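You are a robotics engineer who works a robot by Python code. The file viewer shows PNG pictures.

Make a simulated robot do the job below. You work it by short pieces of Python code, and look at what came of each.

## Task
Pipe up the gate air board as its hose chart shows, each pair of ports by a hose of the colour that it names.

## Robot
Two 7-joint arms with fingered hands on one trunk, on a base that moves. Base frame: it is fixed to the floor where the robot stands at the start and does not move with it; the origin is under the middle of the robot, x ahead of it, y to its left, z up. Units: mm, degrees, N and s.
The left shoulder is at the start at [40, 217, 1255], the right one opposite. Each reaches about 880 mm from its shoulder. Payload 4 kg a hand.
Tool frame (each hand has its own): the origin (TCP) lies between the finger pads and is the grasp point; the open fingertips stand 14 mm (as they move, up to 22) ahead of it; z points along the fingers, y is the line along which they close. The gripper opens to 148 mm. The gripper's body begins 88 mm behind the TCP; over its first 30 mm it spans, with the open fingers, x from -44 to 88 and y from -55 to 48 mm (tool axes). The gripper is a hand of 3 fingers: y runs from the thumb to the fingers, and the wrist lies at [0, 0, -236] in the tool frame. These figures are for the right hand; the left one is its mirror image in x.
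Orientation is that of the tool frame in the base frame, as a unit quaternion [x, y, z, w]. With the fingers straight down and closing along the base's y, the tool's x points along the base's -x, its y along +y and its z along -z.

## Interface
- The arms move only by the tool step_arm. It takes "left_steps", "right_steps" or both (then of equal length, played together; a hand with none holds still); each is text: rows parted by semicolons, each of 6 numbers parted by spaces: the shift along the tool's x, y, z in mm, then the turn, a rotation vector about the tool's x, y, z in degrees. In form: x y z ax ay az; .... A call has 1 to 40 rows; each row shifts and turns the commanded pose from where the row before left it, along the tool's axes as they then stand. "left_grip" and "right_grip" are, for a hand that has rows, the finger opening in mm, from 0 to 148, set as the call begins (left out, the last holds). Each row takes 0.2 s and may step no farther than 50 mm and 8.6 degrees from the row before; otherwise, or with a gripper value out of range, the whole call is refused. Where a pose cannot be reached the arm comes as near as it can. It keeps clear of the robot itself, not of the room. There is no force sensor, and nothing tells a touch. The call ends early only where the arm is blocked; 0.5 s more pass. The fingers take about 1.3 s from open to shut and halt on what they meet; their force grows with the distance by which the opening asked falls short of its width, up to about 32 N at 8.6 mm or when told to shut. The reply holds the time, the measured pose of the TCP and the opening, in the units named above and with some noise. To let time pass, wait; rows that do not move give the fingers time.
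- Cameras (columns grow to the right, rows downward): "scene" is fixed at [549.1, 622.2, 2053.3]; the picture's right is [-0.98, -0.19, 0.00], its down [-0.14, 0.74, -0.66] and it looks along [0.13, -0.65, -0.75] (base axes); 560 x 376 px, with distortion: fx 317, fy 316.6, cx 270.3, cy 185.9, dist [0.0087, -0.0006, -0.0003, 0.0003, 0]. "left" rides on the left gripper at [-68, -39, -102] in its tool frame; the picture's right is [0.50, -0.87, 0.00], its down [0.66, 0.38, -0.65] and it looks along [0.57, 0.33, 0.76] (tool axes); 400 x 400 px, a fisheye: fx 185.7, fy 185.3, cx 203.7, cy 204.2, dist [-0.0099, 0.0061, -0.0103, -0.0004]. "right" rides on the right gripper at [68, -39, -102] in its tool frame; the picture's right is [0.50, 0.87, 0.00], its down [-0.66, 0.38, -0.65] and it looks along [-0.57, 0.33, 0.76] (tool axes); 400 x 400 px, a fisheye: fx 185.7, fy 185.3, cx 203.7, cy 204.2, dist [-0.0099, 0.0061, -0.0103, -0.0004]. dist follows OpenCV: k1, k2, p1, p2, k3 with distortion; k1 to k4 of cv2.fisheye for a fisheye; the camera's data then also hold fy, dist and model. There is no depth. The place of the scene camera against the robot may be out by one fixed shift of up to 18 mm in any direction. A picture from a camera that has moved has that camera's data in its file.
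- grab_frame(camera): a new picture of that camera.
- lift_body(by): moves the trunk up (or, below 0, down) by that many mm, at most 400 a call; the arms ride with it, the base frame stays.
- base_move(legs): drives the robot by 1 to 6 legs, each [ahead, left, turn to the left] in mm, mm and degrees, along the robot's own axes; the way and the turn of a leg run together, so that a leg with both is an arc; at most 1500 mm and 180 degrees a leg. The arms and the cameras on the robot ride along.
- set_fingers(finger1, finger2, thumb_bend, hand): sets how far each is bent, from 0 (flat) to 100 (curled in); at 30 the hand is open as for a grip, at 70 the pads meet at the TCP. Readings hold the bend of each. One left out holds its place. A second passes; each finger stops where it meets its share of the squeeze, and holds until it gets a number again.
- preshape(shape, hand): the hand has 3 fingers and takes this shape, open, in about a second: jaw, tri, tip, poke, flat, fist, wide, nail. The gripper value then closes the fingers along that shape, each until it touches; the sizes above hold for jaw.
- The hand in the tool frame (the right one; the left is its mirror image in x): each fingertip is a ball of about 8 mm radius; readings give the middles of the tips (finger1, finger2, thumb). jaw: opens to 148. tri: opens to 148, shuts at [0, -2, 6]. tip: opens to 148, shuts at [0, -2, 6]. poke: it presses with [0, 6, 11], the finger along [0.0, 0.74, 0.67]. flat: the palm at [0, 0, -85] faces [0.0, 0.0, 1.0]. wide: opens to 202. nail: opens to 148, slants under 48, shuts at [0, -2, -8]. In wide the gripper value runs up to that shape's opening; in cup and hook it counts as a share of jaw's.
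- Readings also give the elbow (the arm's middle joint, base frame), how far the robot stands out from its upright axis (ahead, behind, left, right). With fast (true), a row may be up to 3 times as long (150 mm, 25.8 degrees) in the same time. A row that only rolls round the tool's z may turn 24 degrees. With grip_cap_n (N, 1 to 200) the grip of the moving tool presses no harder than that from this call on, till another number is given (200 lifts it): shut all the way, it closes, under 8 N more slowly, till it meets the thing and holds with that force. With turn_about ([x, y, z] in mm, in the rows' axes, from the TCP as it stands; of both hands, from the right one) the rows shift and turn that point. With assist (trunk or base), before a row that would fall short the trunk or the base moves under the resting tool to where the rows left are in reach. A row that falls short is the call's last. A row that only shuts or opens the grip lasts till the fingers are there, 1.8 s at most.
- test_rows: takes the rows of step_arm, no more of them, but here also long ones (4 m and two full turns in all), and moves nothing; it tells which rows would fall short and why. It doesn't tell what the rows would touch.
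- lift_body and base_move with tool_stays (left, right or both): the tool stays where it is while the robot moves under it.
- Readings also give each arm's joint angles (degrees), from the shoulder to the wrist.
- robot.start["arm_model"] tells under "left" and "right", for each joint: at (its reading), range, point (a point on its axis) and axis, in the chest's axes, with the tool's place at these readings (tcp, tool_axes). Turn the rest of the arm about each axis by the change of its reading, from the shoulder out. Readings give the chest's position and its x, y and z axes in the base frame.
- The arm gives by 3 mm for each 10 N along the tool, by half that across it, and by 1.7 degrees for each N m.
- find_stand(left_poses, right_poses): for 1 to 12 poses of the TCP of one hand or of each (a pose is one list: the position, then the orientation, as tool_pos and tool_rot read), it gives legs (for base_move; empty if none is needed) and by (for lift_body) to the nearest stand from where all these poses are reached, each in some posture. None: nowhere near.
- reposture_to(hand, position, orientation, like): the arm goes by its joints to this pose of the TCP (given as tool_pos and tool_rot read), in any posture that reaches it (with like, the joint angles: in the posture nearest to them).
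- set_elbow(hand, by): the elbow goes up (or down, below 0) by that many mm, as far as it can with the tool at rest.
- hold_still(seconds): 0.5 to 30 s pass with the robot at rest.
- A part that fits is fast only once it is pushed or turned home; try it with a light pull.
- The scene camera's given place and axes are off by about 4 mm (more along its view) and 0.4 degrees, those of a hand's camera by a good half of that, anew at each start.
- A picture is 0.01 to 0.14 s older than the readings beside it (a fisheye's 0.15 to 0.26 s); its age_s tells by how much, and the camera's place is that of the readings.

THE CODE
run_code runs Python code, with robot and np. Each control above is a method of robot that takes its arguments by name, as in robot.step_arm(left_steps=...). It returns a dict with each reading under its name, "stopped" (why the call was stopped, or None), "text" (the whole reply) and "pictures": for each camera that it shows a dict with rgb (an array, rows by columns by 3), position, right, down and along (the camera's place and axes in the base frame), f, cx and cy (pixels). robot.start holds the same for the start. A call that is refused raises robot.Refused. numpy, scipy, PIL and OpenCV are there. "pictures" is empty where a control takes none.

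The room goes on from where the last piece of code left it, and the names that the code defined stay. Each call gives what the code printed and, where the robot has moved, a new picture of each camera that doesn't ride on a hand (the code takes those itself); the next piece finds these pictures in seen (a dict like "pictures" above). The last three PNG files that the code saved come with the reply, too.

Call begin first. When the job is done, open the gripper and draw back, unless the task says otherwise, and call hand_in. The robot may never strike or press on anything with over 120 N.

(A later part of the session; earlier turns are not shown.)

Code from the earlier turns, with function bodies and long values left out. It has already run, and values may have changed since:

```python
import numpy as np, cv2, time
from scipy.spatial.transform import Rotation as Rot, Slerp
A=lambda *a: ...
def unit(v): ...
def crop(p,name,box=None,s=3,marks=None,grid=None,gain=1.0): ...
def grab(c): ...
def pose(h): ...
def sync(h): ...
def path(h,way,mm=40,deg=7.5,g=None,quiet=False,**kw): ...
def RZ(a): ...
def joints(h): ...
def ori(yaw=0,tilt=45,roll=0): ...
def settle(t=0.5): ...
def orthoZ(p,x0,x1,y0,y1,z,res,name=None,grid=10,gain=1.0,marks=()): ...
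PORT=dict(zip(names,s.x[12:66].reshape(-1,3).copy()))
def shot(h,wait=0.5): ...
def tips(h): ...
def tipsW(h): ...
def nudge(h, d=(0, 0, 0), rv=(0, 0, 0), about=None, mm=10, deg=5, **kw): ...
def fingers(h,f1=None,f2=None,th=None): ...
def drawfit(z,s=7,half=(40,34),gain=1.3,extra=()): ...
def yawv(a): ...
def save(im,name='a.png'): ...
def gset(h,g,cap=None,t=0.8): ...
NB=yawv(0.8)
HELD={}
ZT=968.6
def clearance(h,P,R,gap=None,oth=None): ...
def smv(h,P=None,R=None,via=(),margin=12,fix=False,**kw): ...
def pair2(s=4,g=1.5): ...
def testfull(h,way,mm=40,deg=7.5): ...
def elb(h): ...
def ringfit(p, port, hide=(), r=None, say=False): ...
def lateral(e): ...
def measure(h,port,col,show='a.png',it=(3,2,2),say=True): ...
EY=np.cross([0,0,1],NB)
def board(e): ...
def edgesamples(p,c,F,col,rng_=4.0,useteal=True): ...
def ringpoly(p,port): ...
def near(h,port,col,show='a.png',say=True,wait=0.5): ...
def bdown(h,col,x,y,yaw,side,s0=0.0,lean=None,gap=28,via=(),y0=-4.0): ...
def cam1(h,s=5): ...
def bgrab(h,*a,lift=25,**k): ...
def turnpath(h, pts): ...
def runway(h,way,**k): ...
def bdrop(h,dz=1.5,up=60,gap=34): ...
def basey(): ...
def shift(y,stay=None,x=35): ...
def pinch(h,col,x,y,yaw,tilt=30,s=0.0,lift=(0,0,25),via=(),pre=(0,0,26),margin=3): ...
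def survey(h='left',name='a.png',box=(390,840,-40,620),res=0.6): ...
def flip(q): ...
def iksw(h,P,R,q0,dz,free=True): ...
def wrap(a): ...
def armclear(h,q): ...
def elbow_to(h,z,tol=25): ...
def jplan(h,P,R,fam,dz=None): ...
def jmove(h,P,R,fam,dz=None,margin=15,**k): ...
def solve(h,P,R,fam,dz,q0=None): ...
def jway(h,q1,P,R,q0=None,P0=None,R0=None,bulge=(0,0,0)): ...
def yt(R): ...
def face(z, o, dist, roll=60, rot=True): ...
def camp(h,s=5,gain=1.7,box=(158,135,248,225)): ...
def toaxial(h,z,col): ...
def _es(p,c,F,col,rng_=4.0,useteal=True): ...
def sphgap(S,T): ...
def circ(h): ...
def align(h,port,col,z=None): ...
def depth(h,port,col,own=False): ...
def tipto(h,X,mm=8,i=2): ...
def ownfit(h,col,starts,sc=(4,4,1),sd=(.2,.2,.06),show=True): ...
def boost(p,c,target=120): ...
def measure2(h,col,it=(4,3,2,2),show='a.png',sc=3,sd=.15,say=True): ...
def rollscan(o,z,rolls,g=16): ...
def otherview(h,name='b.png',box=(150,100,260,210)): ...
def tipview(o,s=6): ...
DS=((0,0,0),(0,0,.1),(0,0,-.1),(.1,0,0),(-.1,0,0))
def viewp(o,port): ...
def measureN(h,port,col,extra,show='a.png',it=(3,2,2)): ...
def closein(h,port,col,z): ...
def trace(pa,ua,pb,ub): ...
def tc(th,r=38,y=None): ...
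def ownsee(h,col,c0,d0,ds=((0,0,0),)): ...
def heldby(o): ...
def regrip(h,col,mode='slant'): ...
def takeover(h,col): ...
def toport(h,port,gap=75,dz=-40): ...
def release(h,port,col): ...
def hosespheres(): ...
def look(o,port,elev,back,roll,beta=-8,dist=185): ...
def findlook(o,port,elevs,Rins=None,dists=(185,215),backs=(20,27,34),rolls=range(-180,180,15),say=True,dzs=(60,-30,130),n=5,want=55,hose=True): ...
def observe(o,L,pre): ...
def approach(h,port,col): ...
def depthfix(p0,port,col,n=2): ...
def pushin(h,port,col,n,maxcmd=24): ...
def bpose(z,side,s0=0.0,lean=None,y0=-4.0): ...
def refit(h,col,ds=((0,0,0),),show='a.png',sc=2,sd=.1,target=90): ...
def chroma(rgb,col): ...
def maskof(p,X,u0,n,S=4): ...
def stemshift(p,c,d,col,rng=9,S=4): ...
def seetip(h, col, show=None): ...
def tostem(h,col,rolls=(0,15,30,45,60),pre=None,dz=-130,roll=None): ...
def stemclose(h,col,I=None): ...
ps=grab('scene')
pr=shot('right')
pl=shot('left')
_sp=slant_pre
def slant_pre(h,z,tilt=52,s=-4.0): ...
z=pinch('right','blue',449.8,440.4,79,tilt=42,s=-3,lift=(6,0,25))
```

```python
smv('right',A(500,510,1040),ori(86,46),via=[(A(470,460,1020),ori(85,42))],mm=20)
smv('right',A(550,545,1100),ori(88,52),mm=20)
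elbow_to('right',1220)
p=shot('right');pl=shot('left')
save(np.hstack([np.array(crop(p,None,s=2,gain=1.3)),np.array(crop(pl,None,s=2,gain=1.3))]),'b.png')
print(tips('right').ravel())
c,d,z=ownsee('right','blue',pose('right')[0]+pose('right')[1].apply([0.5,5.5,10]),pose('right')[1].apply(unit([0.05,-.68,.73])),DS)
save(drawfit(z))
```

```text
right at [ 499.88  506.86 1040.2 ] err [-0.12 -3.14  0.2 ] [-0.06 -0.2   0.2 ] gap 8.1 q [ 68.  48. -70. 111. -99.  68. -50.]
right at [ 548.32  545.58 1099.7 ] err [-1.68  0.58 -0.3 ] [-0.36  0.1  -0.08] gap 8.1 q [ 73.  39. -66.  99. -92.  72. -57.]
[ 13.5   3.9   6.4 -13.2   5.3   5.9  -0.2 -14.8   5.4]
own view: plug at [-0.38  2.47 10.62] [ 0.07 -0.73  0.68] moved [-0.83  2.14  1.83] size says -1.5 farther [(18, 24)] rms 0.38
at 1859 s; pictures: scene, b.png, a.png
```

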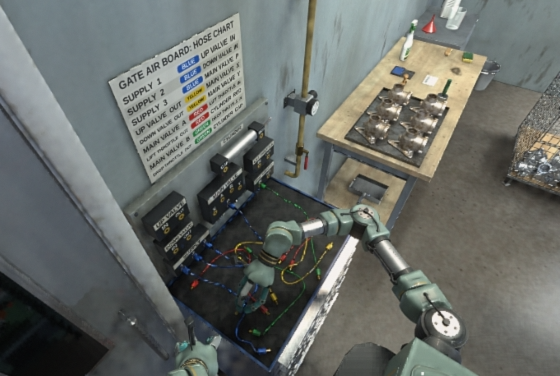

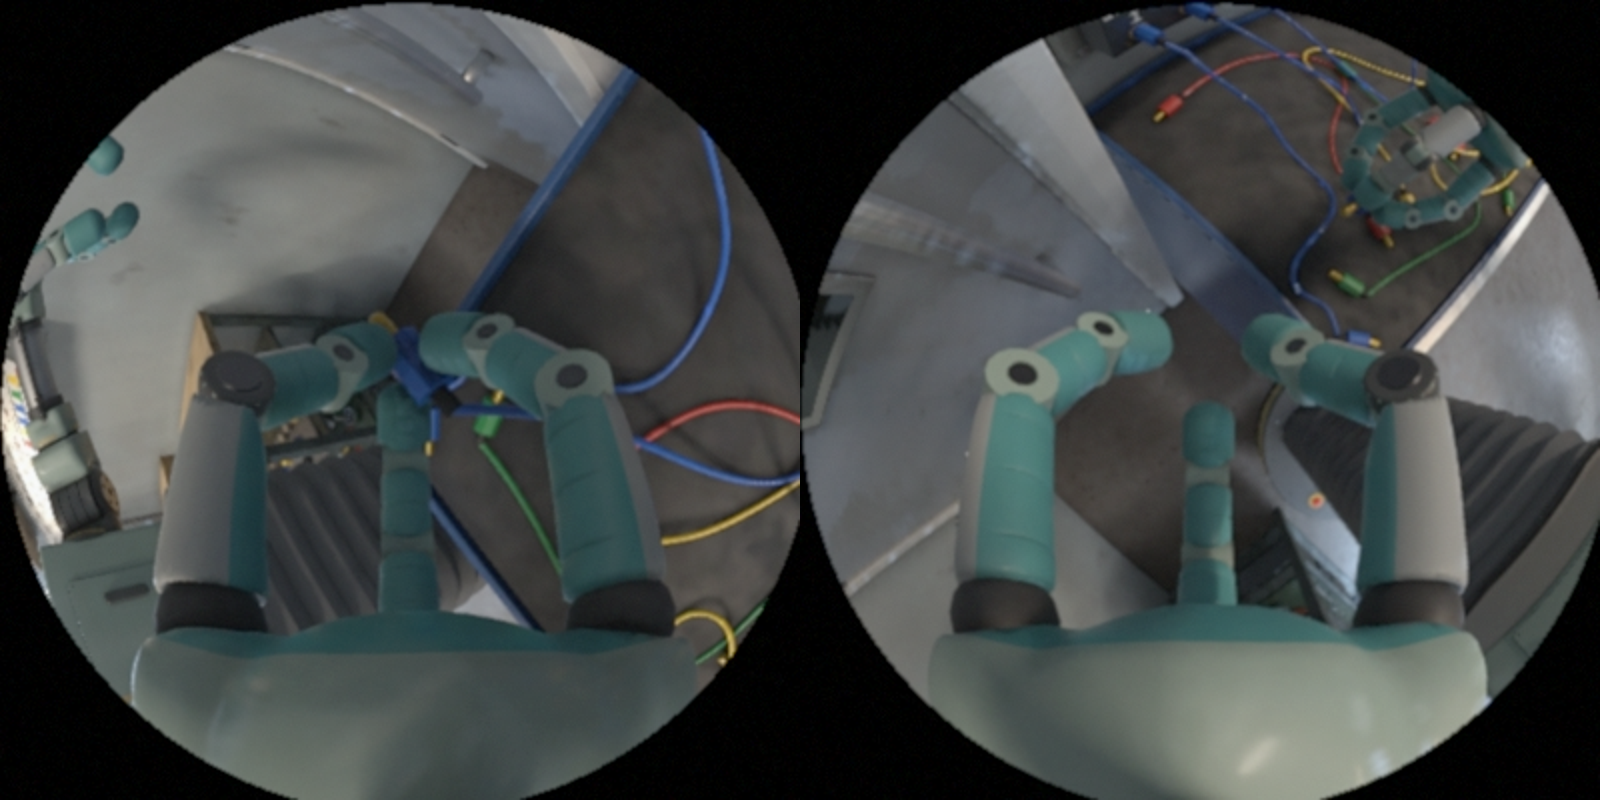

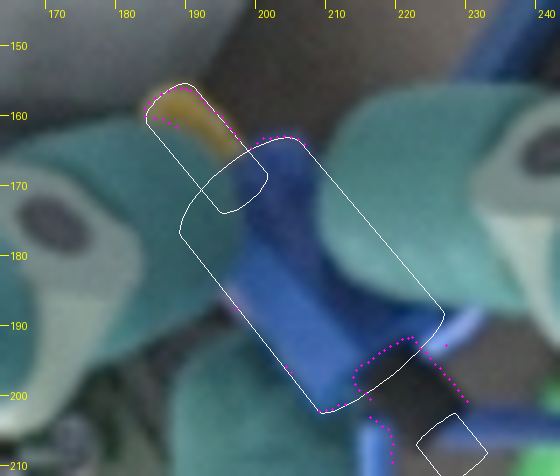

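```python
smv('right',A(550,545,1100),ori(88,45),mm=20)
HELD['c']=A(0.2,4.0,11.5);HELD['d']=unit([0.07,-.73,.68])
gset('left',19)
tostem('right','blue',pre=A(490,basey()+170,1170))
```

```text
right at [ 551.72  545.52 1100.2 ] err [1.72 0.52 0.2 ] [ 0.17  0.15 -0.03] gap 8.1 q [ 87.  39. -82.  98. -85.  67. -55.]
in hand [-0.21  2.66 10.86] [ 0.08 -0.75  0.65] [(21, 24)] world d [0.11 0.99 0.07]
rolls {0: -6.9, 15: -6.1, 30: -3.8, 45: -0.6, 60: 2.9} -> 60
left at [ 488.11  752.87 1171.4 ] err [-1.89 -1.73  1.4 ] [ 0.01 -0.25  0.01] gap 17.0 q [ 112.   57.  -92.  128. -110.   81.  -52.]
q [ 112.   57.  -92.  128. -110.   81.  -52.] -> [  60.   43.  -63.   83.  -48.   73. -165.] box [ 493.  660. 1108.] [ 549.  745. 1166.] hand clr {} arm clr {}
left at [ 553.78  658.55 1105.3 ] err [ 5.02 -1.02 -2.89] [ 0.15 -0.09 -0.37] gap 17.1
left at [ 553.78  658.55 1105.3 ] err [ 5.02 -1.02 -2.89] [ 0.15 -0.09 -0.37] gap 17.1 q [  62.   43.  -66.   82.  -46.   72. -166.]
elbow [ 334.27 1031.98 1134.  ]
left at [ 559.34  617.07 1095.9 ] err [ 0.01 -2.85  0.66] [0.12 0.08 0.14] gap 17.1 q [  62.   39.  -66.   83.  -47.   67. -163.]
tip in other [ 1.72 -0.48 43.54] shifts [ 0.5  -2.25] [ 0.  -0.5] scores 0.30 0.31 off [ 1.78 -1.15]
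tip in other [ 0.29  0.49 22.39] shifts [ 0.5 -1.5] [-1.   0.5] scores 0.24 0.29 off [ 0.35 -0.19]
tip in other [-2.9  -0.37  8.77] shifts [-0.25 -1.  ] [0.25 0.5 ] scores 0.17 0.32 off [ 0.81 -0.13]
tip in other [ 1.58 -0.14  1.46] shifts [ 0. -0.] [ 0.25 -0.25] scores 0.10 0.34 off [ 0.27 -0.2 ]
stem grip [-9.7  5.1  5.8  7.8  5.3  6.4  0.  -7.   5.9] radius 9.2 e [ 0.2   0.08 -0.1 ]
at 1877 s; pictures: scene, a.png
```

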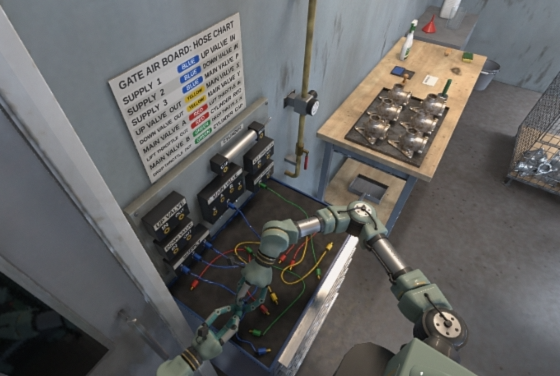

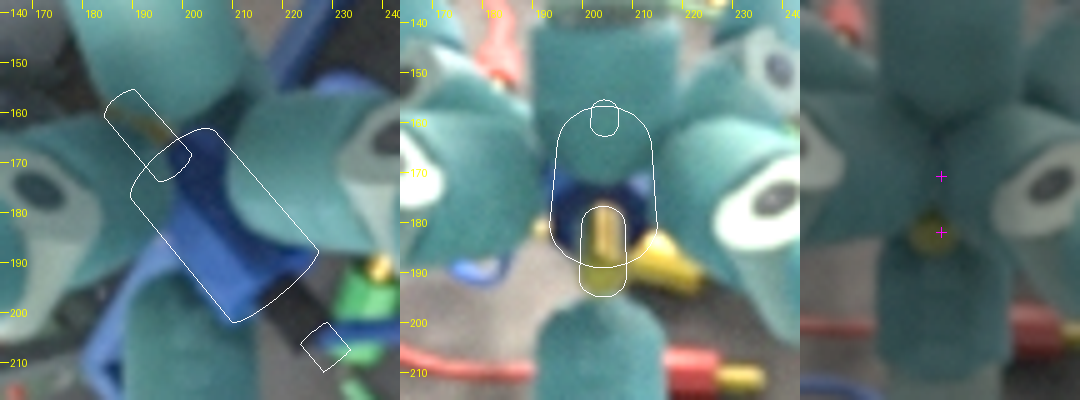

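```python
z=regrip('right','blue','slant')
p=shot('right');crop(p,'b.png',(120,100,300,280),s=4,gain=1.4)
```

```text
own view: plug at [1.12 1.64 8.93] [ 0.15 -0.73  0.67] moved [-2.53 -0.1   1.38] size says -1.2 farther [(41, 0)] rms 0.41
right at [ 551.37  539.49 1100.7 ] err [-0.16  0.93  0.95] [-0.05 -0.21 -0.13] gap 22.6 q [ 59.  42. -54. 101. -86.  62. -61.]
right at [ 552.13  534.7  1091.6 ] err [ 2.13 -0.01  0.04] [-0.08 -0.16  0.  ] gap 34.3 q [ 36.  36. -36.  98. -67.  54. -85.]
own view: plug at [-1.76  0.69 15.01] [ 0.03 -0.11  0.99] moved [-1.   -0.69 -1.33] size says 4.7 farther [(23, 0)] rms 0.37
own view: plug at [ 2.1  -1.54  9.51] [ 0.03 -0.05  1.  ] moved [ 1.08  0.23 -0.52] size says 5.0 farther [(19, 0)] rms 0.30
own view: plug at [-1.1  -1.17  9.45] [ 0.03 -0.07  1.  ] moved [-0.79 -0.06  0.95] size says 4.7 farther [(22, 0)] rms 0.33
at 1889 s; pictures: scene, a.png, b.png
```

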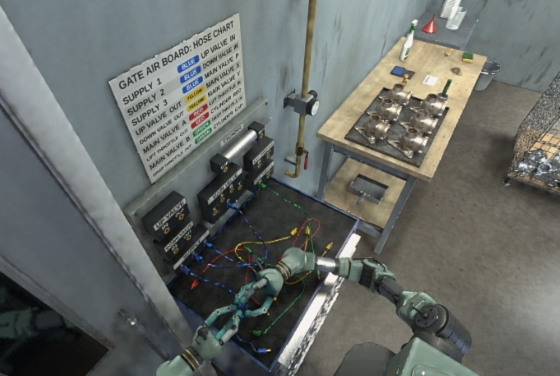

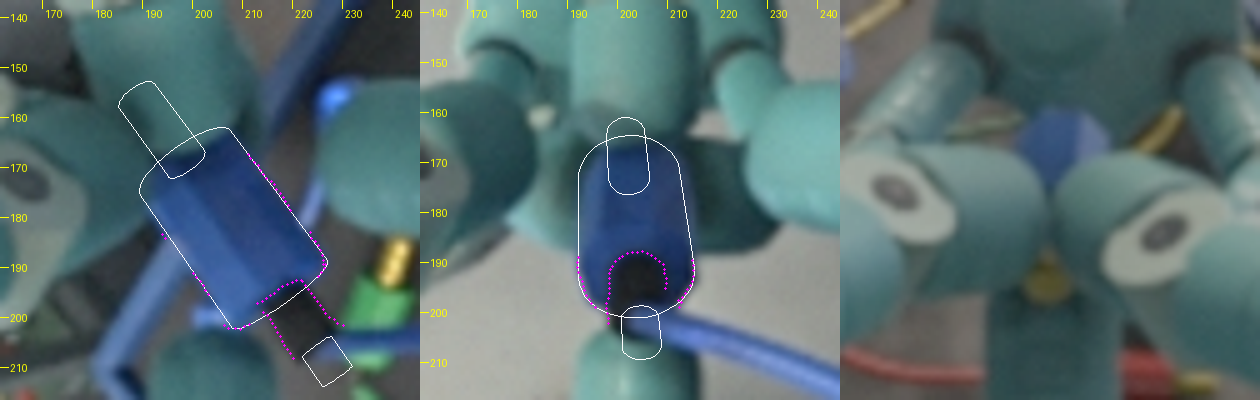

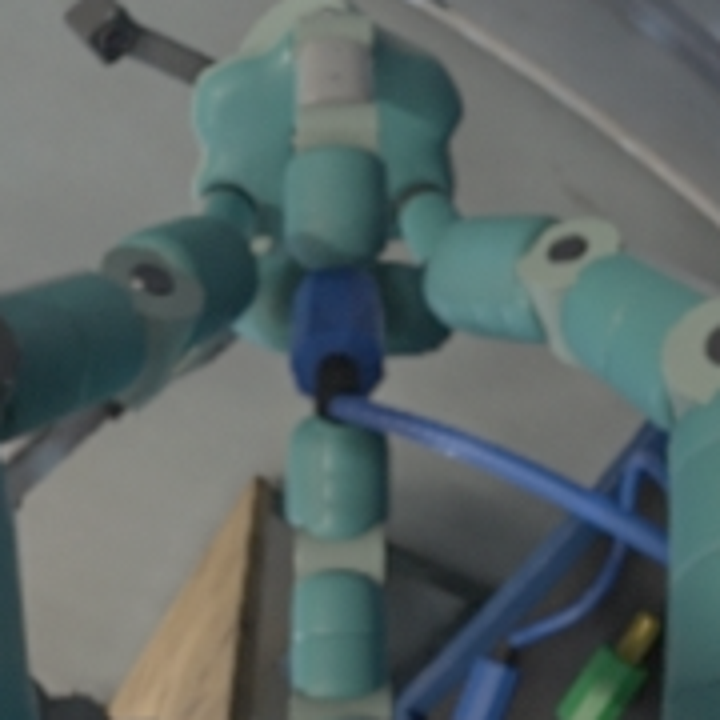

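```python
save(takeover('right','blue'))
P,R=pose('left');smv('left',P+A(-35,70,80),R)
toport('right','DNI')
Ls=findlook('left','DNI',(45,60,75))
p=shot('right');crop(p,'b.png',s=2,gain=1.3)
```

```text
closed [ 11.1   6.7   4.9 -12.4   7.5   6.2   0.  -12.9   6.6] radius 13.5 [-0.87  0.54]
left at [ 524.15  689.67 1174.4 ] err [ 0.71  0.27 -2.4 ] [0. 0. 0.] gap 27.3 q [  64.   51.  -61.   93.  -46.   71. -157.]
q [  79.   46. -109.   98.   26.   45. -156.] -> [  83.   19.  -88.  113.   33. -112.  -55.] box [ 558.  541. 1098.] [ 674.  558. 1216.] hand clr {} arm clr {}
right at [ 673.94  557.   1214.2 ] err [-0.31 -1.05 -1.39] [ 0.15  0.43 -0.28] gap 11.4 q [  62.   13.  -60.  114.   18. -107.  -86.]
elbow [ 393.69  308.48 1099.9 ]
(60, 27, -75, -8, 215) clr 34 hose 225 dz 130 [ 109.   10.  -71.   56. -110.   87.   55.] m 33 [ 697.  533. 1353.] [-52.  45. -81.]
(60, 27, 60, -8, 215) clr 31 hose 176 dz 60 [  98.   26.  -64.   81. -129.  109.  -83.] m 35 [ 654.  663. 1254.] [-44.  31.  60.]
(75, 27, -45, -8, 215) clr 36 hose 211 dz 130 [ 109.   -5.  -59.   42. -140.  109.   30.] m 18 [ 686.  499. 1335.] [-40.  34. -57.]
(60, 34, -75, -8, 215) clr 36 hose 222 dz 60 [  96.    6.  -46.   69. -148.  103.   61.] m 16 [ 693.  530. 1351.] [-43.  50. -80.]
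(60, 27, -60, -8, 215) clr 25 hose 216 dz 60 [  96.    3.  -39.   62. -151.  115.   28.] m 13 [ 677.  532. 1341.] [-54.  44. -67.]
at 1907 s; pictures: scene, a.png, b.png
```

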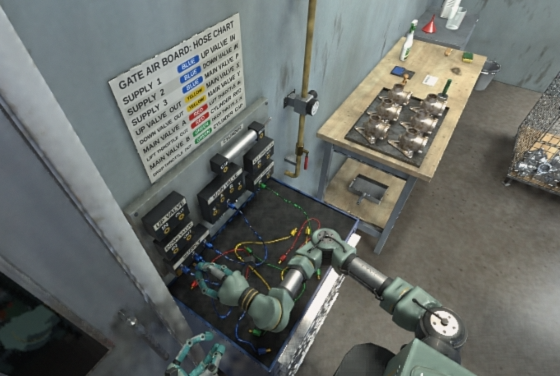

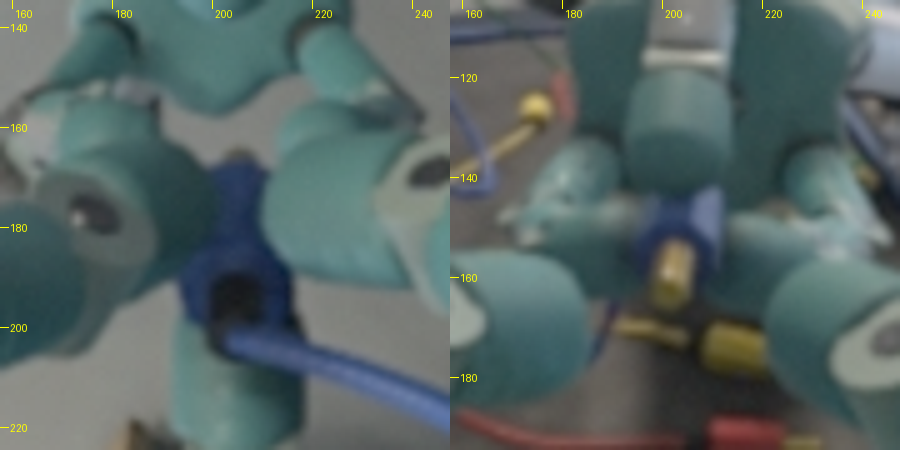

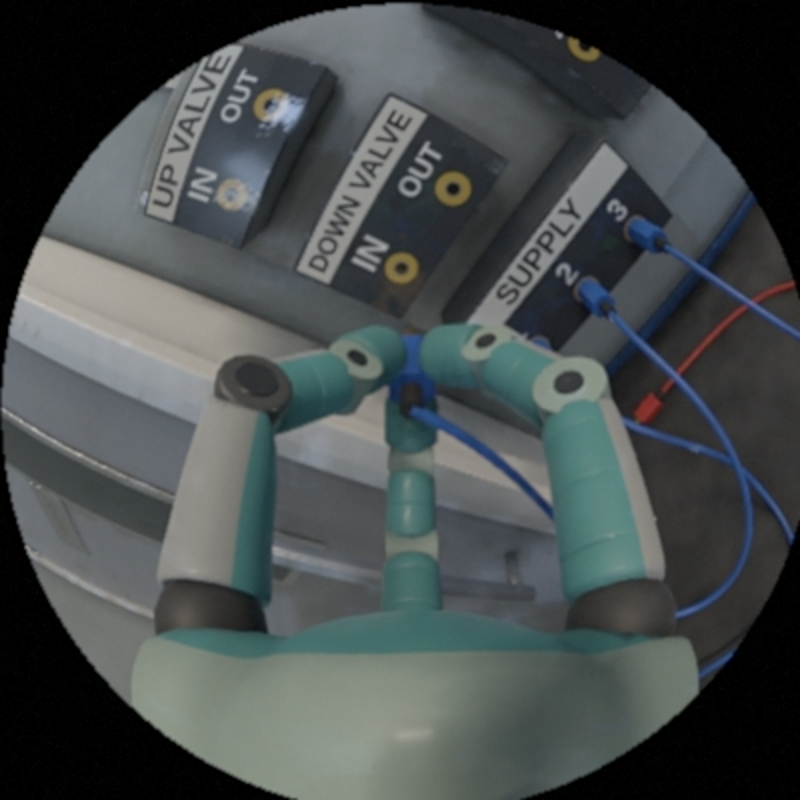

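```python
gset('left',19,t=0.5)
observe('left',Ls[1],A(590,700,1270))
z=approach('right','DNI','blue')
n=closein('right','DNI','blue',z)
```

```text
q [  65.   51.  -63.   93.  -44.   70. -157.] -> [  98.   35.  -60.   96. -128.  115.  -78.] box [ 532.  691. 1185.] [ 590.  700. 1270.] hand clr {} arm clr {}
left at [ 590.91  701.   1273.1 ] err [0.91 1.   3.1 ] [-0.36  0.1   0.16] gap 19.5 q [120.  39. -94.  97. -98.  85. -67.]
elbow [ 337.64 1007.19 1405.7 ]
left at [ 655.28  662.53 1250.  ] err [ 0.96 -0.34 -3.56] [ 0.24  0.03 -0.42] gap 19.5 q [115.  29. -95.  82. -99.  82. -73.]
right at [ 718.33  556.08 1214.7 ] err [ 2.08 -2.55 -0.89] [ 0.01 -0.25  0.01] gap 10.5 q [  82.   18.  -85.  104.   26. -101.  -63.]
tip-port [-28.83  -0.42  -3.12] d [ 1.   -0.01 -0.02] [(20, 4), (13, 21)] rms 0.58 ring 72 72 held tip [-1.71  1.26 35.14] [ 0.02 -0.01  1.  ] px [205.22 166.83]
tip-port [-32.49   0.44  -0.37] d [ 1.    0.01 -0.01] [(20, 4), (15, 22)] rms 0.50 ring 72 72 held tip [-1.6   1.65 35.17] [ 0.03 -0.    1.  ] px [205.68 166.92]
near [-10.46  -0.65   0.81] own [-10.23  -0.71   0.92] ringn 40 63 [(16, 18)] miss [0.3, 0.2] tcp [-46.    -3.39   2.11]
near [-9.2   0.83  0.3 ] own [-9.32  0.7   0.41] ringn 42 60 [(16, 15)] miss [0.1, 0.1] tcp [-45.33  -0.84   2.21]
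near [-9.42  0.25 -0.28] own [-9.32  0.18 -0.19] ringn 42 62 [(17, 15)] miss [0.2, 0.1] tcp [-45.42  -1.42   1.61]
near [-9.24  0.21 -0.31] own [-9.18  0.15 -0.23] ringn 43 61 [(16, 15)] miss [0.1, 0.1] tcp [-45.24  -2.1    1.41]
near [-1.77  0.75  0.3 ] own [-2.08  0.27  0.72] ringn 30 55 [(13, 0)] miss [0.5, 0.3] tcp [-38.26  -2.24   2.51]
near [-3.16  0.31 -0.1 ] own [-3.54  0.05  0.08] ringn 32 55 [(15, 4)] miss [0.1, 0.1] tcp [-39.61  -2.37   2.61]
at 1927 s; pictures: scene, c.png, a.png
```

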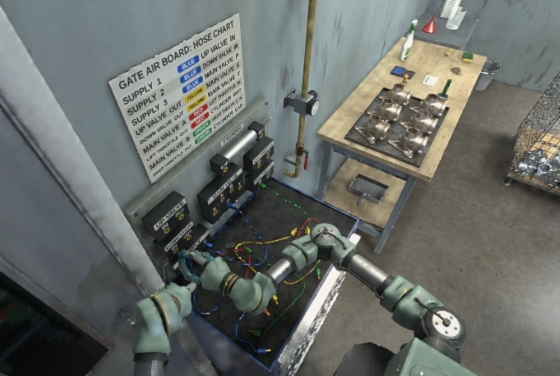

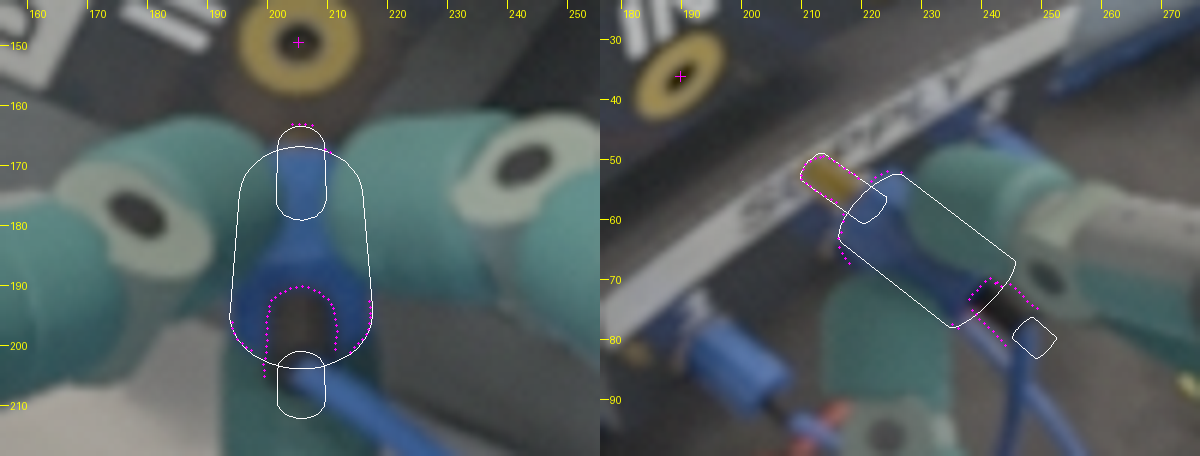

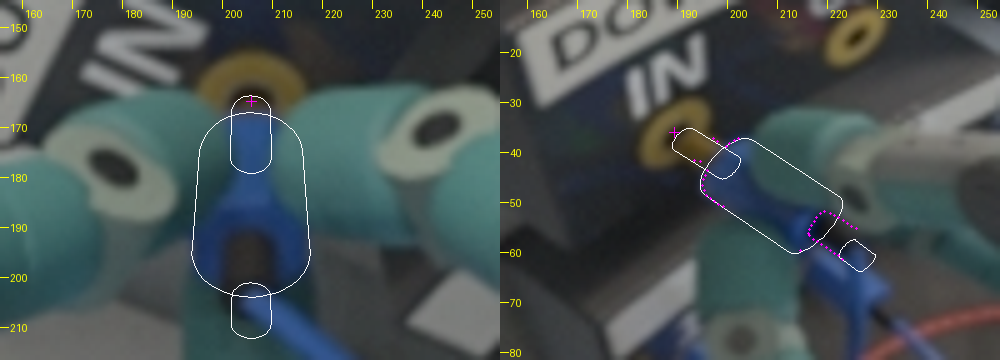

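```python
ok=pushin('right','DNI','blue',n)
```

```text
cmd 3.6 seen [ 4.05  0.29 -0.36] own 3.5
  cmd 6.6 seen [ 5.99  0.15 -0.15] own 6.1
  cmd 9.6 seen [ 6.69 -0.2  -0.11] own 7.7
  cmd 12.6 seen [ 8.22 -0.09 -0.05] own 9.1
  cmd 15.6 seen [10.8  -0.7   0.45] own 12.9
  cmd 17.6 seen [11.94 -0.84  0.59] own 14.5
  cmd 19.6 seen [12.06 -0.8   0.58] own 14.7
  cmd 10.7 seen [12.91 -0.6  -0.43] own 13.4
  cmd 20.6 seen [13.12  0.1  -0.04] own 14.6
HELD THE PULL
at 1947 s; pictures: scene, a.png
```

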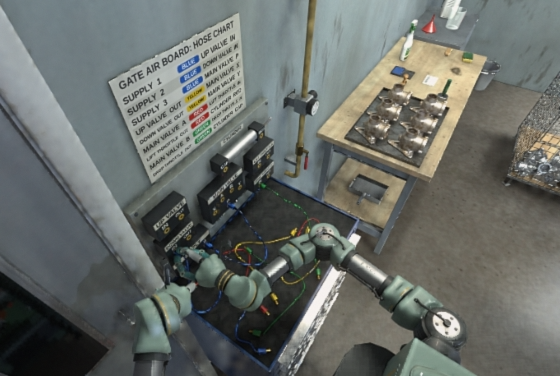

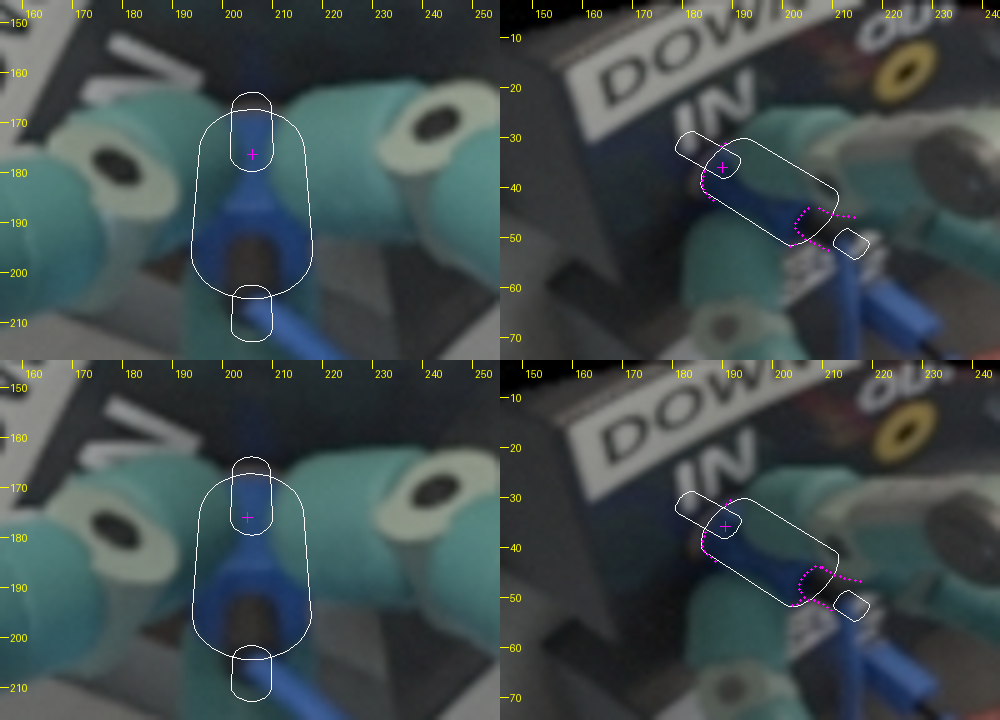

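```python
release('right','DNI','blue')
pr=shot('right');pl=shot('left')
save(np.hstack([np.array(crop(pr,None,(130,80,330,280),s=4,gain=1.3)),np.array(crop(pl,None,(130,0,330,200),s=4,gain=1.3))]),'a.png')
print(pose('right')[0])
```

```text
seated DNI depth/lateral [12.53  0.57 -0.34] [ 1.    0.02 -0.01] [(57, 0), (50, 0)] rms 0.40 single view 11.8
[ 686.34  557.55 1230.9 ]
at 1953 s; pictures: scene, b.png, a.png
```

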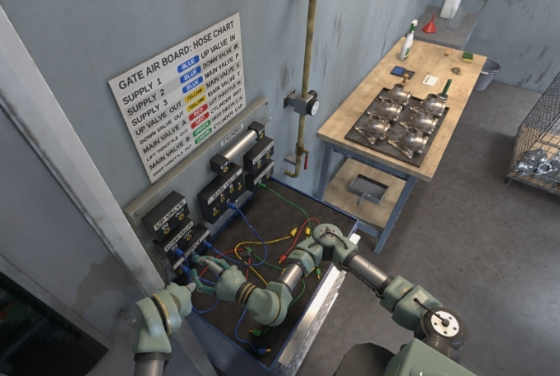

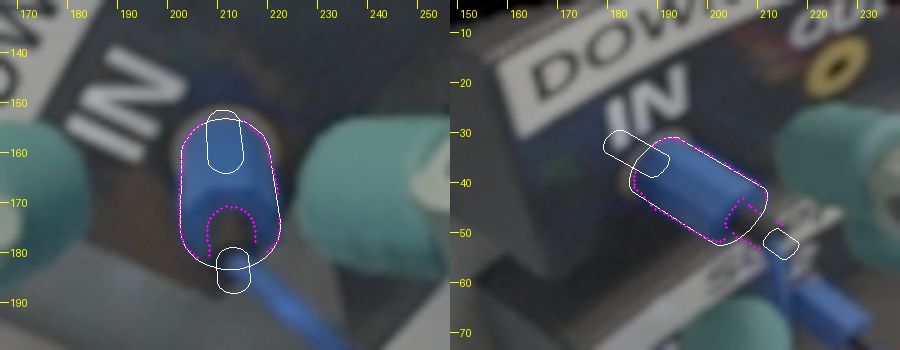

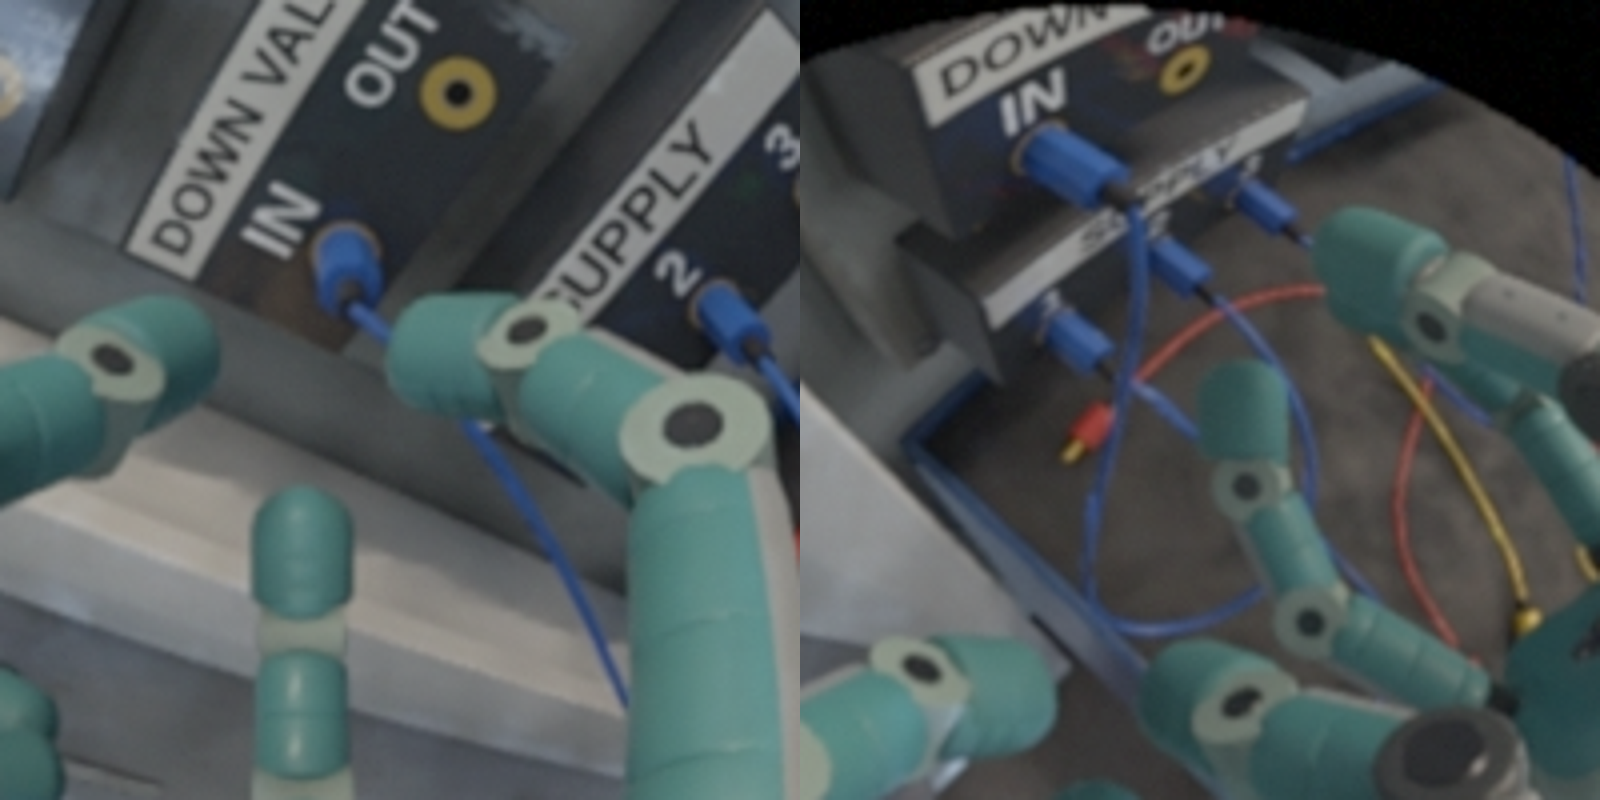

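```python
ua=[(218.8,157.5),(227.5,165),(247.5,186.3),(257,199),(265,212.5),(277.5,237.5),(286,255)]
ub=[(214.5,50),(214.5,52.5),(214.3,70),(212.5,87.5),(208.8,105),(204.5,122.5),(202.5,140),(204.5,151),(212.5,157.5),(230,156),(245,149.5)]
r=trace(pr,A(ua)-0.5,pl,A(ub)-0.5)
print(r)
print(tc(-80),tc(0),tc(15),PORT['P'])
print(joints('right'),elb('right'))
```

```text
[218.3 157. ] [ 748.19  558.05 1214.85] [0.0, 0.0] [214.    51.66]
[227.  164.5] [ 745.94  559.7  1203.73] [0.1, 0.1] [213.92  59.24]
[247.  185.8] [ 738.71  566.71 1174.28] [0.0, 0.0] [212.81  79.16]
[256.5 198.5] [ 734.37  572.43 1157.09] [0.1, 0.1] [211.36  90.02]
[264.5 212. ] [ 729.73  580.48 1138.66] [0.1, 0.1] [208.94 101.48]
[277. 237.] [ 719.87  599.07 1100.38] [0.2, 0.1] [203.93 122.6 ]
[285.5 254.5] [ 709.13  613.39 1069.51] [0.0, 0.0] [202.21 137.69]
[[ 748.19  558.05 1214.85]
 [ 745.94  559.7  1203.73]
 [ 738.71  566.71 1174.28]
 [ 734.37  572.43 1157.09]
 [ 729.73  580.48 1138.66]
 [ 719.87  599.07 1100.38]
 [ 709.13  613.39 1069.51]]
[ 753.44  327.05 1140.31] [ 712.19  318.16 1169.47] [ 710.89  318.16 1179.65] [ 786.58  312.06 1177.26]
[  82.3   19.8  -83.5  111.9   29.6 -107.4  -61.9] [ 417.12  273.28 1209.8 ]
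at 1953 s; pictures: none, as the robot has not moved
```

```python
src='''
def uk(port,phi,th,r=38,n=12.5,roll=0):
    e=-NB;u=EY*np.sin(np.radians(phi))-A(0,0,np.cos(np.radians(phi)));t=np.radians(th)
    R=Rot.from_rotvec(NB*np.radians(roll))*ori(0.8,88)
    X=PORT[port]-NB*34+r*(np.cos(t)*e-np.sin(t)*u)+n*(np.cos(t)*u+np.sin(t)*e)
    return X-R.apply([0,4,6]),R
def views(name='a.png',s=2,gain=1.3):
    pr=shot('right');pl=shot('left',0)
    save(np.hstack([np.array(crop(pr,None,s=s,gain=gain)),np.array(crop(pl,None,s=s,gain=gain))]),name);return pr,pl
'''
open('lib14.py','w').write(src);exec(src)
fingers('right',60,60,35)
P,R=uk('DNI',13,-76,n=13.5)
print(P,{k:round(v) for k,v in clearance('right',P,R).items() if v<40})
smv('right',P,R,via=[(P+A(-55,0,5),R)],margin=5,mm=10)
pr,pl=views()
print(tipsW('right'))
```

```text
right bend [60.0, 60.0, 37.0] tips [[22.6, 13.4, 5.6], [-22.8, 14.1, 5.2], [1.2, -73.7, 6.2]]
[ 747.17  568.1  1180.69] {'blocksL': 20, 'door': 18, 'other': 40}
right at [ 748.9   567.51 1180.5 ] err [ 1.73 -0.59 -0.19] [-0.13  0.13  0.06] gap 76.1 q [ 82.  16. -90.  95.  21. -93. -61.]
[[ 754.36  544.64 1166.95]
 [ 753.26  590.03 1166.16]
 [ 757.74  567.4  1255.72]]
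at 1958 s; pictures: scene, a.png
```

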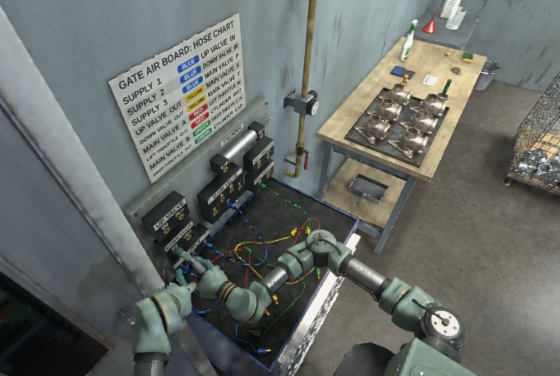

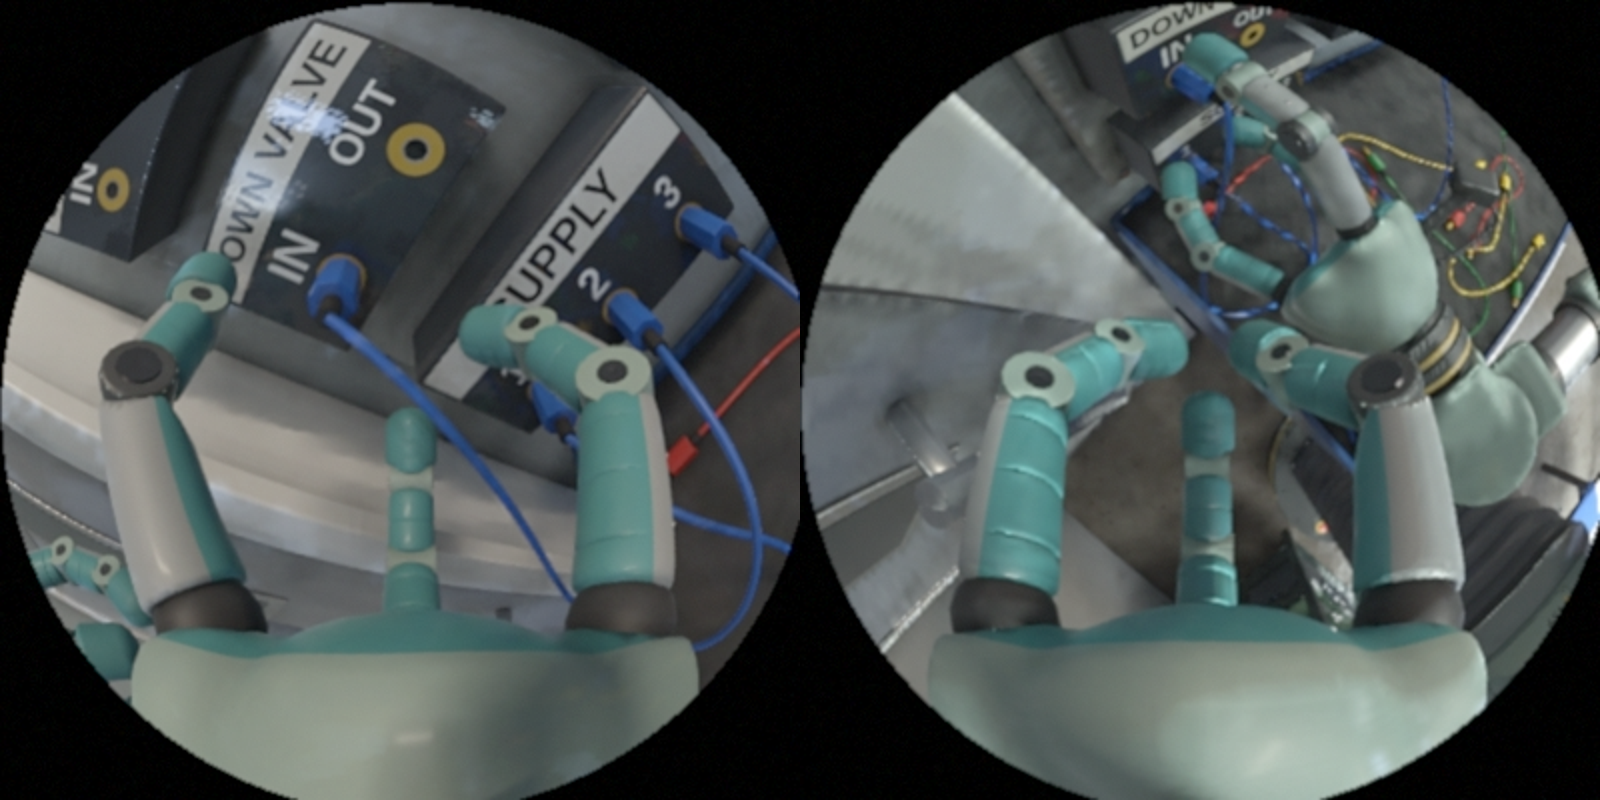

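```python
fingers('right',70,70)
way=[uk('DNI',13*max(0,-t)/76+4*(1+min(t,0)/76),t) for t in range(-70,16,10)]
sync('right');path('right',way,mm=5)
settle(1.0)
pr,pl=views('b.png')
path('right',[uk('DNI',4,t) for t in(0,-10,-20,-30)],mm=6)
fingers('right',58,58)
nudge('right',(-30,0,0),mm=8);nudge('right',(-20,0,30),mm=8)
pr,pl=views()
print(depth('right','DNI','blue'))
```

```text
0.01,  0.01],
       [ 0.01, -0.85, -0.52],
       [-0.  ,  0.52, -0.85]]), 'S': [[(array([-11.9 ,   6.74,   4.46]), array([211.84,  43.5 ]), array([1.  , 0.07]), 'body'), (array([-11.9 ,  -7.12,   3.83]), array([203.37,  51.8 ]), array([0.29, 0.96]), 'body'), (array([-11.9 ,  -7.78,   2.2 ]), array([202.67,  51.97]), array([-0.06,  1.  ]), 'body'), (array([-11.9 ,  -8.09,   0.11]), array([201.82,  52.03]), array([-0.32,  0.95]), 'body'), (array([-10.71,  -8.1 ,   0.  ]), array([200.85,  51.94]), array([-0.55,  0.84]), 'body'), (array([-9.46, -8.1 ,  0.  ]), array([199.99,  51.43]), array([-0.55,  0.84]), 'body'), (array([-8.21, -8.1 ,  0.  ]), array([199.13,  50.91]), array([-0.55,  0.84]), 'body'), (array([-6.97, -8.1 ,  0.  ]), array([198.29,  50.37]), array([-0.55,  0.84]), 'body'), (array([-5.72, -8.1 ,  0.  ]), array([197.43,  49.87]), array([-0.55,  0.84]), 'body'), (array([-4.47, -8.1 ,  0.  ]), array([196.5 ,  49.46]), array([-0.55,  0.84]), 'body'), (array([-3.22, -8.1 ,  0.  ]), array([195.65,  48.94]), array([-0.55,  0.84]), 'body'), (array([-1.97, -8.1 ,  0.  ]), array([194.78,  48.43]), array([-0.55,  0.84]), 'body'), (array([-0.72, -8.1 ,  0.  ]), array([193.85,  48.03]), array([-0.55,  0.84]), 'body'), (array([ 0.53, -8.1 ,  0.  ]), array([193.11,  47.33]), array([-0.55,  0.84]), 'body'), (array([ 1.77, -8.1 ,  0.  ]), array([192.27,  46.79]), array([-0.55,  0.84]), 'body'), (array([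 3.02, -8.1 ,  0.  ]), array([191.44,  46.23]), array([-0.55,  0.84]), 'body'), (array([ 4.27, -8.1 ,  0.  ]), array([190.6 ,  45.69]), array([-0.55,  0.84]), 'body'), (array([ 5.52, -8.1 ,  0.  ]), array([189.67,  45.29]), array([-0.55,  0.84]), 'body'), (array([ 6.77, -8.1 ,  0.  ]), array([188.82,  44.75]), array([-0.55,  0.84]), 'body'), (array([ 8.02, -8.1 ,  0.  ]), array([187.96,  44.24]), array([-0.55,  0.84]), 'body'), (array([ 9.26, -8.1 ,  0.  ]), array([187.24,  43.52]), array([-0.55,  0.84]), 'body'), (array([10.51, -8.1 ,  0.  ]), array([186.44,  42.92]), array([-0.55,  0.84]), 'body'), (array([11.76, -8.1 ,  0.  ]), array([185.67,  42.27]), array([-0.55,  0.84]), 'body'), (array([11.9 , -7.85, -1.87]), array([185.27,  41.28]), array([-0.77,  0.63]), 'body'), (array([11.9 , -7.15, -3.78]), array([185.17,  40.53]), array([-0.99,  0.15]), 'body'), (array([11.9 , -6.16, -5.22]), array([185.13,  39.67]), array([-1.  , -0.05]), 'body'), (array([11.9 , -5.07, -6.29]), array([185.23,  38.79]), array([-0.98, -0.21]), 'body'), (array([11.9 , -3.94, -7.05]), array([185.48,  37.91]), array([-0.94, -0.34]), 'body'), (array([11.9 ,  3.74, -7.18]), array([189.47,  32.62]), array([-0.52, -0.85]), 'body'), (array([11.9 ,  4.74, -6.57]), array([190.33,  32.12]), array([-0.52, -0.85]), 'body'), (array([11.9 ,  5.69, -5.76]), array([191.24,  31.75]), array([-0.43, -0.9 ]), 'body'), (array([11.9 ,  6.56, -4.75]), array([192.1 ,  31.44]), array([-0.19, -0.98]), 'body'), (array([11.9 ,  7.31, -3.45]), array([193.04,  31.38]), array([-0.02, -1.  ]), 'body'), (array([11.9 ,  7.87, -1.82]), array([193.9 ,  31.72]), array([ 0.18, -0.98]), 'body'), (array([11.82,  8.1 ,  0.  ]), array([194.64,  31.9 ]), array([ 0.52, -0.85]), 'body'), (array([10.6,  8.1,  0. ]), array([195.62,  32.22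]), array([ 0.52, -0.85]), 'body'), (array([9.37, 8.1 , 0.  ]), array([196.53,  32.65]), array([ 0.52, -0.85]), 'body'), (array([8.15, 8.1 , 0.  ]), array([197.51,  32.97]), array([ 0.52, -0.85]), 'body'), (array([6.93, 8.1 , 0.  ]), array([198.39,  33.44]), array([ 0.52, -0.85]), 'body'), (array([5.7, 8.1, 0. ]), array([199.33,  33.82]), array([ 0.52, -0.85]), 'body'), (array([4.48, 8.1 , 0.  ]), array([200.2 ,  34.32]), array([ 0.52, -0.85]), 'body'), (array([3.26, 8.1 , 0.  ]), array([201.04,  34.85]), array([ 0.52, -0.85]), 'body'), (array([-0.41,  8.1 ,  0.  ]), array([203.6 ,  36.43]), array([ 0.52, -0.85]), 'body'), (array([-1.64,  8.1 ,  0.  ]), array([204.45,  36.95]), array([ 0.52, -0.85]), 'body'), (array([-2.86,  8.1 ,  0.  ]), array([205.31,  37.46]), array([ 0.52, -0.85]), 'body'), (array([-4.08,  8.1 ,  0.  ]), array([206.05,  38.16]), array([ 0.52, -0.85]), 'body'), (array([-5.31,  8.1 ,  0.  ]), array([206.91,  38.68]), array([ 0.52, -0.85]), 'body'), (array([-6.53,  8.1 ,  0.  ]), array([207.79,  39.16]), array([ 0.52, -0.85]), 'body'), (array([-8.98,  8.1 ,  0.  ]), array([209.6 ,  40.04]), array([ 0.52, -0.85]), 'body'), (array([-11.42,   8.1 ,   0.  ]), array([211.28,  41.11]), array([ 0.52, -0.85]), 'body'), (array([-11.9 ,   7.96,   1.45]), array([211.66,  42.09]), array([ 0.91, -0.42]), 'body'), (array([-11.9 ,   7.28,   3.52]), array([211.91,  42.98]), array([ 0.99, -0.15]), 'body'), (array([-20.39,  -4.2 ,   0.  ]), array([210.4 ,  53.44]), array([ 0.57, -0.82]), 'boot'), (array([-19.23,  -4.2 ,   0.  ]), array([209.52,  52.96]), array([ 0.57, -0.82]), 'boot'), (array([-18.08,  -4.2 ,   0.  ]), array([208.6 ,  52.53]), array([ 0.57, -0.82]), 'boot'), (array([-16.92,  -4.2 ,   0.  ]), array([207.71,  52.06]), array([ 0.57, -0.82]), 'boot'), (array([-15.77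,  -4.2 ,   0.  ]), array([206.86,  51.52]), array([ 0.57, -0.82]), 'boot'), (array([-14.61,  -4.2 ,   0.  ]), array([206.  ,  51.01]), array([ 0.57, -0.82]), 'boot'), (array([-13.46,  -4.2 ,   0.  ]), array([205.2 ,  50.42]), array([ 0.57, -0.82]), 'boot'), (array([-12.3,  -4.2,   0. ]), array([204.54,  49.62]), array([ 0.57, -0.82]), 'boot'), (array([-11.9 ,  -3.92,  -1.48]), array([203.88,  49.26]), array([ 0.97, -0.24]), 'boot'), (array([-11.9 ,  -2.96,  -2.98]), array([203.53,  48.33]), array([0.95, 0.31]), 'boot'), (array([-11.9 ,  -1.87,  -3.76]), array([203.73,  47.29]), array([0.86, 0.5 ]), 'boot'), (array([-11.9 ,  -0.78,  -4.12]), array([204.27,  46.41]), array([0.82, 0.58]), 'boot'), (array([-11.9 ,   0.3 ,  -4.18]), array([204.94,  45.61]), array([0.72, 0.69]), 'boot'), (array([-11.9 ,   1.36,  -3.97]), array([205.59,  44.76]), array([0.61, 0.79]), 'boot'), (array([-11.9 ,   2.37,  -3.46]), array([206.4 ,  44.09]), array([0.54, 0.84]), 'boot'), (array([-11.9 ,   3.3 ,  -2.58]), array([207.65,  44.27]), array([0.36, 0.93]), 'boot'), (array([-11.9 ,   4.04,  -1.11]), array([208.45,  44.85]), array([-0.15,  0.99]), 'boot'), (array([-12.45,   4.2 ,   0.  ]), array([208.83,  45.36]), array([-0.56,  0.83]), 'boot'), (array([-13.59,   4.2 ,   0.  ]), array([209.64,  45.94]), array([-0.56,  0.83]), 'boot')]], 'ps': [{'position': array([ 664.24,  652.67, 1376.54]), 'right': array([-0.69, -0.72, -0.  ]), 'down': array([-0.71,  0.68,  0.17]), 'along': array([-0.12,  0.12, -0.99]), 'f': 185.7, 'cx': 203.7, 'cy': 204.2, 'fy': 185.3, 'dist': array([-0.01,  0.01, -0.01, -0.  ]), 'model': 'fisheye', 'age_s': 0.228, 'rgb': array([[[0, 0, 0],
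        [1, 0, 1],
        [0, 0, 0],
        ...,
        [0, 0, 1],
        [1, 1, 2],
        [0, 0, 0]],

       [[0, 0, 0],
        [1, 0, 0],
        [0, 0, 0],
        ...,
        [1, 0, 1],
        [0, 1, 1],
        [0, 2, 1]],

       [[0, 0, 0],
        [0, 0, 0],
        [0, 0, 0],
        ...,
        [0, 0, 0],
        [0, 0, 0],
        [0, 1, 0]],

       ...,

       [[0, 0, 0],
        [0, 0, 0],
        [1, 1, 0],
        ...,
        [0, 0, 0],
        [0, 0, 0],
        [0, 0, 0]],

       [[0, 0, 0],
        [1, 0, 0],
        [0, 0, 0],
        ...,
        [0, 0, 0],
        [1, 1, 2],
        [1, 1, 2]],

       [[1, 0, 0],
        [0, 0, 0],
        [0, 0, 0],
        ...,
        [0, 0, 0],
        [0, 0, 1],
        [0, 0, 1]]], shape=(400, 400, 3), dtype=uint8), 'W': True, 'cam': 'left', 'pose': (array([ 655.57,  662.11, 1249.4 ]), Rotation.from_matrix(array([[-0.88,  0.29,  0.38],
                            [ 0.16,  0.92, -0.36],
                            [-0.45, -0.26, -0.85]]))), 'tips': array([[-15.1,   7.6,   5.8],
       [ 14.5,   8.3,   6.3],
       [  0.7, -17.2,   5.8]]), 'regs': [], 'dreg': array([0., 0., 0., 0., 0., 0.])}], 'off': array([[-0.,  0.]]), 'n': [(52, 0)], 'rms': 0.4486434019991688, 'tip': array([ 795.06,  559.78, 1215.55])})
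at 1971 s; pictures: scene, b.png, a.png
```

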